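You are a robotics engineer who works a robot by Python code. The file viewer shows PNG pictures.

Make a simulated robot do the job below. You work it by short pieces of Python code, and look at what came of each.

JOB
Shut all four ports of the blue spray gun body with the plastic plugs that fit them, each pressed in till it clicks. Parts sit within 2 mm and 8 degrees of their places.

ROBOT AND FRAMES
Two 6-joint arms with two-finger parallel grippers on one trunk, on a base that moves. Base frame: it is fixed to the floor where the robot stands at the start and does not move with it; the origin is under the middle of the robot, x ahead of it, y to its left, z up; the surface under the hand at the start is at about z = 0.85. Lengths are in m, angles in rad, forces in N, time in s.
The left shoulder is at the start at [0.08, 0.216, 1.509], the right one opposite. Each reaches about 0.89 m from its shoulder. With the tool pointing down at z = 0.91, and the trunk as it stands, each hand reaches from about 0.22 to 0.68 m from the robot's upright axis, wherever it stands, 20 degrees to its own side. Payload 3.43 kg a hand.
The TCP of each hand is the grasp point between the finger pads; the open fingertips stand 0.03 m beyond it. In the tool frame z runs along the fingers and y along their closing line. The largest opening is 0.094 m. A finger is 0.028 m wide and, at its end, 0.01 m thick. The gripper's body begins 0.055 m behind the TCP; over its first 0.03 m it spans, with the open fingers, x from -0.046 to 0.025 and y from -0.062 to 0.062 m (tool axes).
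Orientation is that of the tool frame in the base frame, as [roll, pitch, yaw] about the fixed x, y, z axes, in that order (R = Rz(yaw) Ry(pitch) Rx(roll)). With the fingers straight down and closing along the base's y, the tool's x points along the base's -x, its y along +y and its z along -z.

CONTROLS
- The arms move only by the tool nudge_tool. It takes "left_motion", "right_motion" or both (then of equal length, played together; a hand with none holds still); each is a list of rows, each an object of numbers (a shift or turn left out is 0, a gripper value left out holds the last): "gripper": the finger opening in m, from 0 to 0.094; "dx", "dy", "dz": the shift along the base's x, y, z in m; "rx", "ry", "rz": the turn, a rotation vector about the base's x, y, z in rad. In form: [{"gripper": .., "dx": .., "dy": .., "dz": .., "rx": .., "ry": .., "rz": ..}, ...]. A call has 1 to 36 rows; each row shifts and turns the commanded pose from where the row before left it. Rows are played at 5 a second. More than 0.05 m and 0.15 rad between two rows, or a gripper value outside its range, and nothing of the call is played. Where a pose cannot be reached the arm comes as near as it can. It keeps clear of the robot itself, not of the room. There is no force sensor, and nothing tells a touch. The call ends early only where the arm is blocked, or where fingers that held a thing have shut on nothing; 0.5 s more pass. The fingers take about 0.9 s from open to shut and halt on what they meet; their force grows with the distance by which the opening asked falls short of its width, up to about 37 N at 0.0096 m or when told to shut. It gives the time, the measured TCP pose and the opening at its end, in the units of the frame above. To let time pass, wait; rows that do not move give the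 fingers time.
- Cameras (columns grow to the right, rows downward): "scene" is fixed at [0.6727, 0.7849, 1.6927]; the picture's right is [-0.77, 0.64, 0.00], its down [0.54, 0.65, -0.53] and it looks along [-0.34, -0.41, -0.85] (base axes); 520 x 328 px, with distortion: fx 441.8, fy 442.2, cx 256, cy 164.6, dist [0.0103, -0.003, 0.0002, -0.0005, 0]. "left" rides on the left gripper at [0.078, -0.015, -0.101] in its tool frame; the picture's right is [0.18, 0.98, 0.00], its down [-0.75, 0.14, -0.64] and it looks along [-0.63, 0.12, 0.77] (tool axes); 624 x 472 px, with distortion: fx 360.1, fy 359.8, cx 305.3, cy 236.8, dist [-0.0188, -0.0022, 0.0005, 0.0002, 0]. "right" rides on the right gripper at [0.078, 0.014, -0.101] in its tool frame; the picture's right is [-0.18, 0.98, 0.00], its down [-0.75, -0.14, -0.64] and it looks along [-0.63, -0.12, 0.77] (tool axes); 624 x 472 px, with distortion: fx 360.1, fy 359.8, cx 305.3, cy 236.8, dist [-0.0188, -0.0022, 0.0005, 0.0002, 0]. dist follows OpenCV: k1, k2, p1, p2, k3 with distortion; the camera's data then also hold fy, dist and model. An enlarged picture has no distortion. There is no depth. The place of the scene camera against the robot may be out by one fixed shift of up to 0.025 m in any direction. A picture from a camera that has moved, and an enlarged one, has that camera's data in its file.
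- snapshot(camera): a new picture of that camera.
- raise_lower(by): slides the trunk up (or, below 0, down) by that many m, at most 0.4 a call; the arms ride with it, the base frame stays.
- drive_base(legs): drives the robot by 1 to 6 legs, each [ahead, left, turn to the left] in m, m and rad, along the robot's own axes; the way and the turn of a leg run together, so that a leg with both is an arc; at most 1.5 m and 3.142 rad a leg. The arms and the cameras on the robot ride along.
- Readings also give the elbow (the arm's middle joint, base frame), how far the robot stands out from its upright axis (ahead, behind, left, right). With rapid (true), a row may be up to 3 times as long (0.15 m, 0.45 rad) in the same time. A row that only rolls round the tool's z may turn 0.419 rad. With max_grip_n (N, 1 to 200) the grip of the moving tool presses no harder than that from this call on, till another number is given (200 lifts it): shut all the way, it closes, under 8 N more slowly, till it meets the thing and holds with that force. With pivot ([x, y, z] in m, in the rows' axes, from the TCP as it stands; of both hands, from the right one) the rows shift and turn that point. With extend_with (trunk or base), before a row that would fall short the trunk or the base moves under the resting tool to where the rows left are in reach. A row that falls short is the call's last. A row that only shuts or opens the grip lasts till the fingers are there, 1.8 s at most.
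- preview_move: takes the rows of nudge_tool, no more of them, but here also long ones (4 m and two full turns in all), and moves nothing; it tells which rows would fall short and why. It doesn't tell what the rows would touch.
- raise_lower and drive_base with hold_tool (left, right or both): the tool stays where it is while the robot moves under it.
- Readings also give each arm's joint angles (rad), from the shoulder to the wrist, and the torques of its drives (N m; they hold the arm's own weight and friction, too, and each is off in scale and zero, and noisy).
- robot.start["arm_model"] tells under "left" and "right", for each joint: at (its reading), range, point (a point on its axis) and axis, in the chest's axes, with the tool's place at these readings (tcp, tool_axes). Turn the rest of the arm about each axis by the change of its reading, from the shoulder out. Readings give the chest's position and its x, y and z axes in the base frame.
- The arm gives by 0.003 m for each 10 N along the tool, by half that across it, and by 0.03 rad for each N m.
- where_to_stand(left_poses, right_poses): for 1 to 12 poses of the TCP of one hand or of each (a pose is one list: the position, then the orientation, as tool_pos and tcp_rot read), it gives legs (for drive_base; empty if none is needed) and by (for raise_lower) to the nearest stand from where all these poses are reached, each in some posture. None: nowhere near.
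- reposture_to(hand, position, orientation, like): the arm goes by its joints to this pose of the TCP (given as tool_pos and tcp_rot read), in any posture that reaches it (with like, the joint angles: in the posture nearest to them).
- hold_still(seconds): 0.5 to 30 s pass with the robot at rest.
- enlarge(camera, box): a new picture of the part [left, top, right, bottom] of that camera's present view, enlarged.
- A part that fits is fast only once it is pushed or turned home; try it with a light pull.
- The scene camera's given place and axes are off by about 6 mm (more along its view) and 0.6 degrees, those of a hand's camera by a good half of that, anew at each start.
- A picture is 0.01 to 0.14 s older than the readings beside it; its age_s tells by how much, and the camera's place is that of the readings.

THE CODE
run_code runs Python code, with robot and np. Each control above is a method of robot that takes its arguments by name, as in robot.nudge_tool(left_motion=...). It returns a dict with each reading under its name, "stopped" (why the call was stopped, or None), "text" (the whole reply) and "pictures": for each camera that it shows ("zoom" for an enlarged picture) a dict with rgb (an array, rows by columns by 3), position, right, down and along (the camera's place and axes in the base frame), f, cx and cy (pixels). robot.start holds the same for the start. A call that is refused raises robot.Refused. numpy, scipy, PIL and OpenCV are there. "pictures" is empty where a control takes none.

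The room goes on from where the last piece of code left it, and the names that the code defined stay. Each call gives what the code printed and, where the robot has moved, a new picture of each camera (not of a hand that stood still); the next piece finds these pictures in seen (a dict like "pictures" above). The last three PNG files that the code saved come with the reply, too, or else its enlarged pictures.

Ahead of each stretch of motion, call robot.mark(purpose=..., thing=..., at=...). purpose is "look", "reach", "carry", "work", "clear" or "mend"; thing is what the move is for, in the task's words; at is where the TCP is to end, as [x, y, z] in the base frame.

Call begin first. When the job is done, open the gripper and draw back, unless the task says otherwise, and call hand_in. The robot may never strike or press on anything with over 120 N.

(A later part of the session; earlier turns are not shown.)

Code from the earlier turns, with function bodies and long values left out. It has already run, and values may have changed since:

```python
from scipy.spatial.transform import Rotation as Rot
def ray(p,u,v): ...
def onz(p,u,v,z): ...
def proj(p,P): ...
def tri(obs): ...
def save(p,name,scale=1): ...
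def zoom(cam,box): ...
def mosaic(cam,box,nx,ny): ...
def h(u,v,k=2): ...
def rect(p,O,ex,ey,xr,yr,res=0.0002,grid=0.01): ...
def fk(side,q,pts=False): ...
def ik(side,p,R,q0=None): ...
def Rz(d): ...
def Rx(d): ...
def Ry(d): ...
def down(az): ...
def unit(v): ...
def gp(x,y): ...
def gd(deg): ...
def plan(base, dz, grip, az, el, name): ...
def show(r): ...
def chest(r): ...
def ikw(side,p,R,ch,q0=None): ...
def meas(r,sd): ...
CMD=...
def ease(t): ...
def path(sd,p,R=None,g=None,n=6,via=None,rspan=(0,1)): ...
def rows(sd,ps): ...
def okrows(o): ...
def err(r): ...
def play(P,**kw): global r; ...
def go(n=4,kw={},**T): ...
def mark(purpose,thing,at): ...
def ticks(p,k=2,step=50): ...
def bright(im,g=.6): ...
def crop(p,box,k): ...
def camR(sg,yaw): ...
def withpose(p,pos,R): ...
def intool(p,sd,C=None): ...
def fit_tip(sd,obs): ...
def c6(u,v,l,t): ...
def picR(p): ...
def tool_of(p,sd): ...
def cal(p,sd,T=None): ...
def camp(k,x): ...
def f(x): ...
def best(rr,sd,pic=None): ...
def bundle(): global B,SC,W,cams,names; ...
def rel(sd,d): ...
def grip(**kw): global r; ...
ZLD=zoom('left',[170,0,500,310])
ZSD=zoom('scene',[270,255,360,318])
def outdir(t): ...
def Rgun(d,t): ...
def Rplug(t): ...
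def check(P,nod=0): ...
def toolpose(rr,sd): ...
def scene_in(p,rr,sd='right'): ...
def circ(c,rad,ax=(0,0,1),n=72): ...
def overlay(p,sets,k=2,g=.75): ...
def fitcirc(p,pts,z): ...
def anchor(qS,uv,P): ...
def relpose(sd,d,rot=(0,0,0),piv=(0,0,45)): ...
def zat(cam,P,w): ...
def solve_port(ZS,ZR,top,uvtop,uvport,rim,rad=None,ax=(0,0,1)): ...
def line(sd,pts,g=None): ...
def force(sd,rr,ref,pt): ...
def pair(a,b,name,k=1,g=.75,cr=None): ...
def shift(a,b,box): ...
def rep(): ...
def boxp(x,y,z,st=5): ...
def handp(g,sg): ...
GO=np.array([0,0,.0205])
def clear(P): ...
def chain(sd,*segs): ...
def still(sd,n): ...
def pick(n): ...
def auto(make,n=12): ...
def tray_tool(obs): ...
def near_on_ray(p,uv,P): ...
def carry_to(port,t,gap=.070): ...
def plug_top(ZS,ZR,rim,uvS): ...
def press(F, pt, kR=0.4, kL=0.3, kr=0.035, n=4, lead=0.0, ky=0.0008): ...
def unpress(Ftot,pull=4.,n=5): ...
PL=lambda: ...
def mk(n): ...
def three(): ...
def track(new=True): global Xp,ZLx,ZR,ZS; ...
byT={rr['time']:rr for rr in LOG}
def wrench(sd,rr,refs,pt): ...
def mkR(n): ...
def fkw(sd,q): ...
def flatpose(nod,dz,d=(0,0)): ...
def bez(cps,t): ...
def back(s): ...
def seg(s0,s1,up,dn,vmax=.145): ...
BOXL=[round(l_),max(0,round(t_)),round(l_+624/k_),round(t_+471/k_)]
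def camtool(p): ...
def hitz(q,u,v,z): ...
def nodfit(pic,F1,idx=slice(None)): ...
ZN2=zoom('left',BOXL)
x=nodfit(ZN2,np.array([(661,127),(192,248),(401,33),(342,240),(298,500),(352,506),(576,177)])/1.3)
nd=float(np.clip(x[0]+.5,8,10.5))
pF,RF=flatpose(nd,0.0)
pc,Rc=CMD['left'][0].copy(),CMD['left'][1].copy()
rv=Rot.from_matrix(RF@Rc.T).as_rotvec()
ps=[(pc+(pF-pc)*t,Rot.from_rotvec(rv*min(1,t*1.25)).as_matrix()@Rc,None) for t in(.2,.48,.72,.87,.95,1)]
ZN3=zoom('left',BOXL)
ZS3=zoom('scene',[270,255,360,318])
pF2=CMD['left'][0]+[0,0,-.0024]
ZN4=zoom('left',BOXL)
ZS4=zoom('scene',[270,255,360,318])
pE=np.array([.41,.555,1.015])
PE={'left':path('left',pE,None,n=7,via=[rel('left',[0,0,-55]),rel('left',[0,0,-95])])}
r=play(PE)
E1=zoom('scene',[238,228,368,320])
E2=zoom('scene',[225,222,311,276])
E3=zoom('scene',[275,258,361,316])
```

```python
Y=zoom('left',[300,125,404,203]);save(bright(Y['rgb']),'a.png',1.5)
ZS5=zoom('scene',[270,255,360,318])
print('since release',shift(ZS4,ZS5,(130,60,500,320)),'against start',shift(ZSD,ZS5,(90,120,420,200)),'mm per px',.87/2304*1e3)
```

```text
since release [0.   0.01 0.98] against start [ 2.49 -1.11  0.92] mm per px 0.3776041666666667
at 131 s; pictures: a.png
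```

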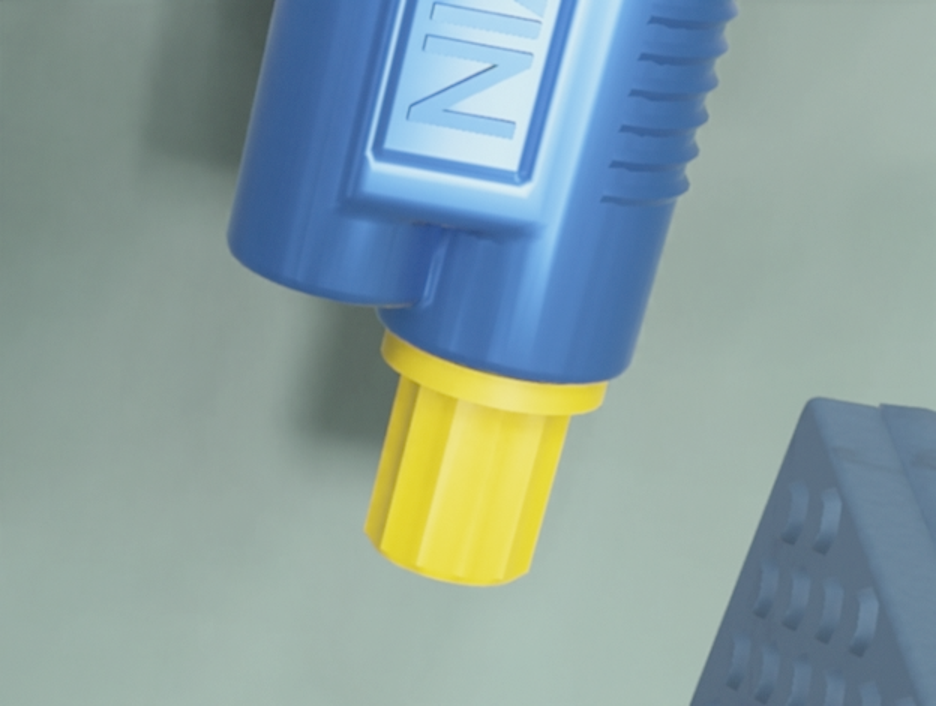

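Request:
hand_in()

```text
Handed in.
```

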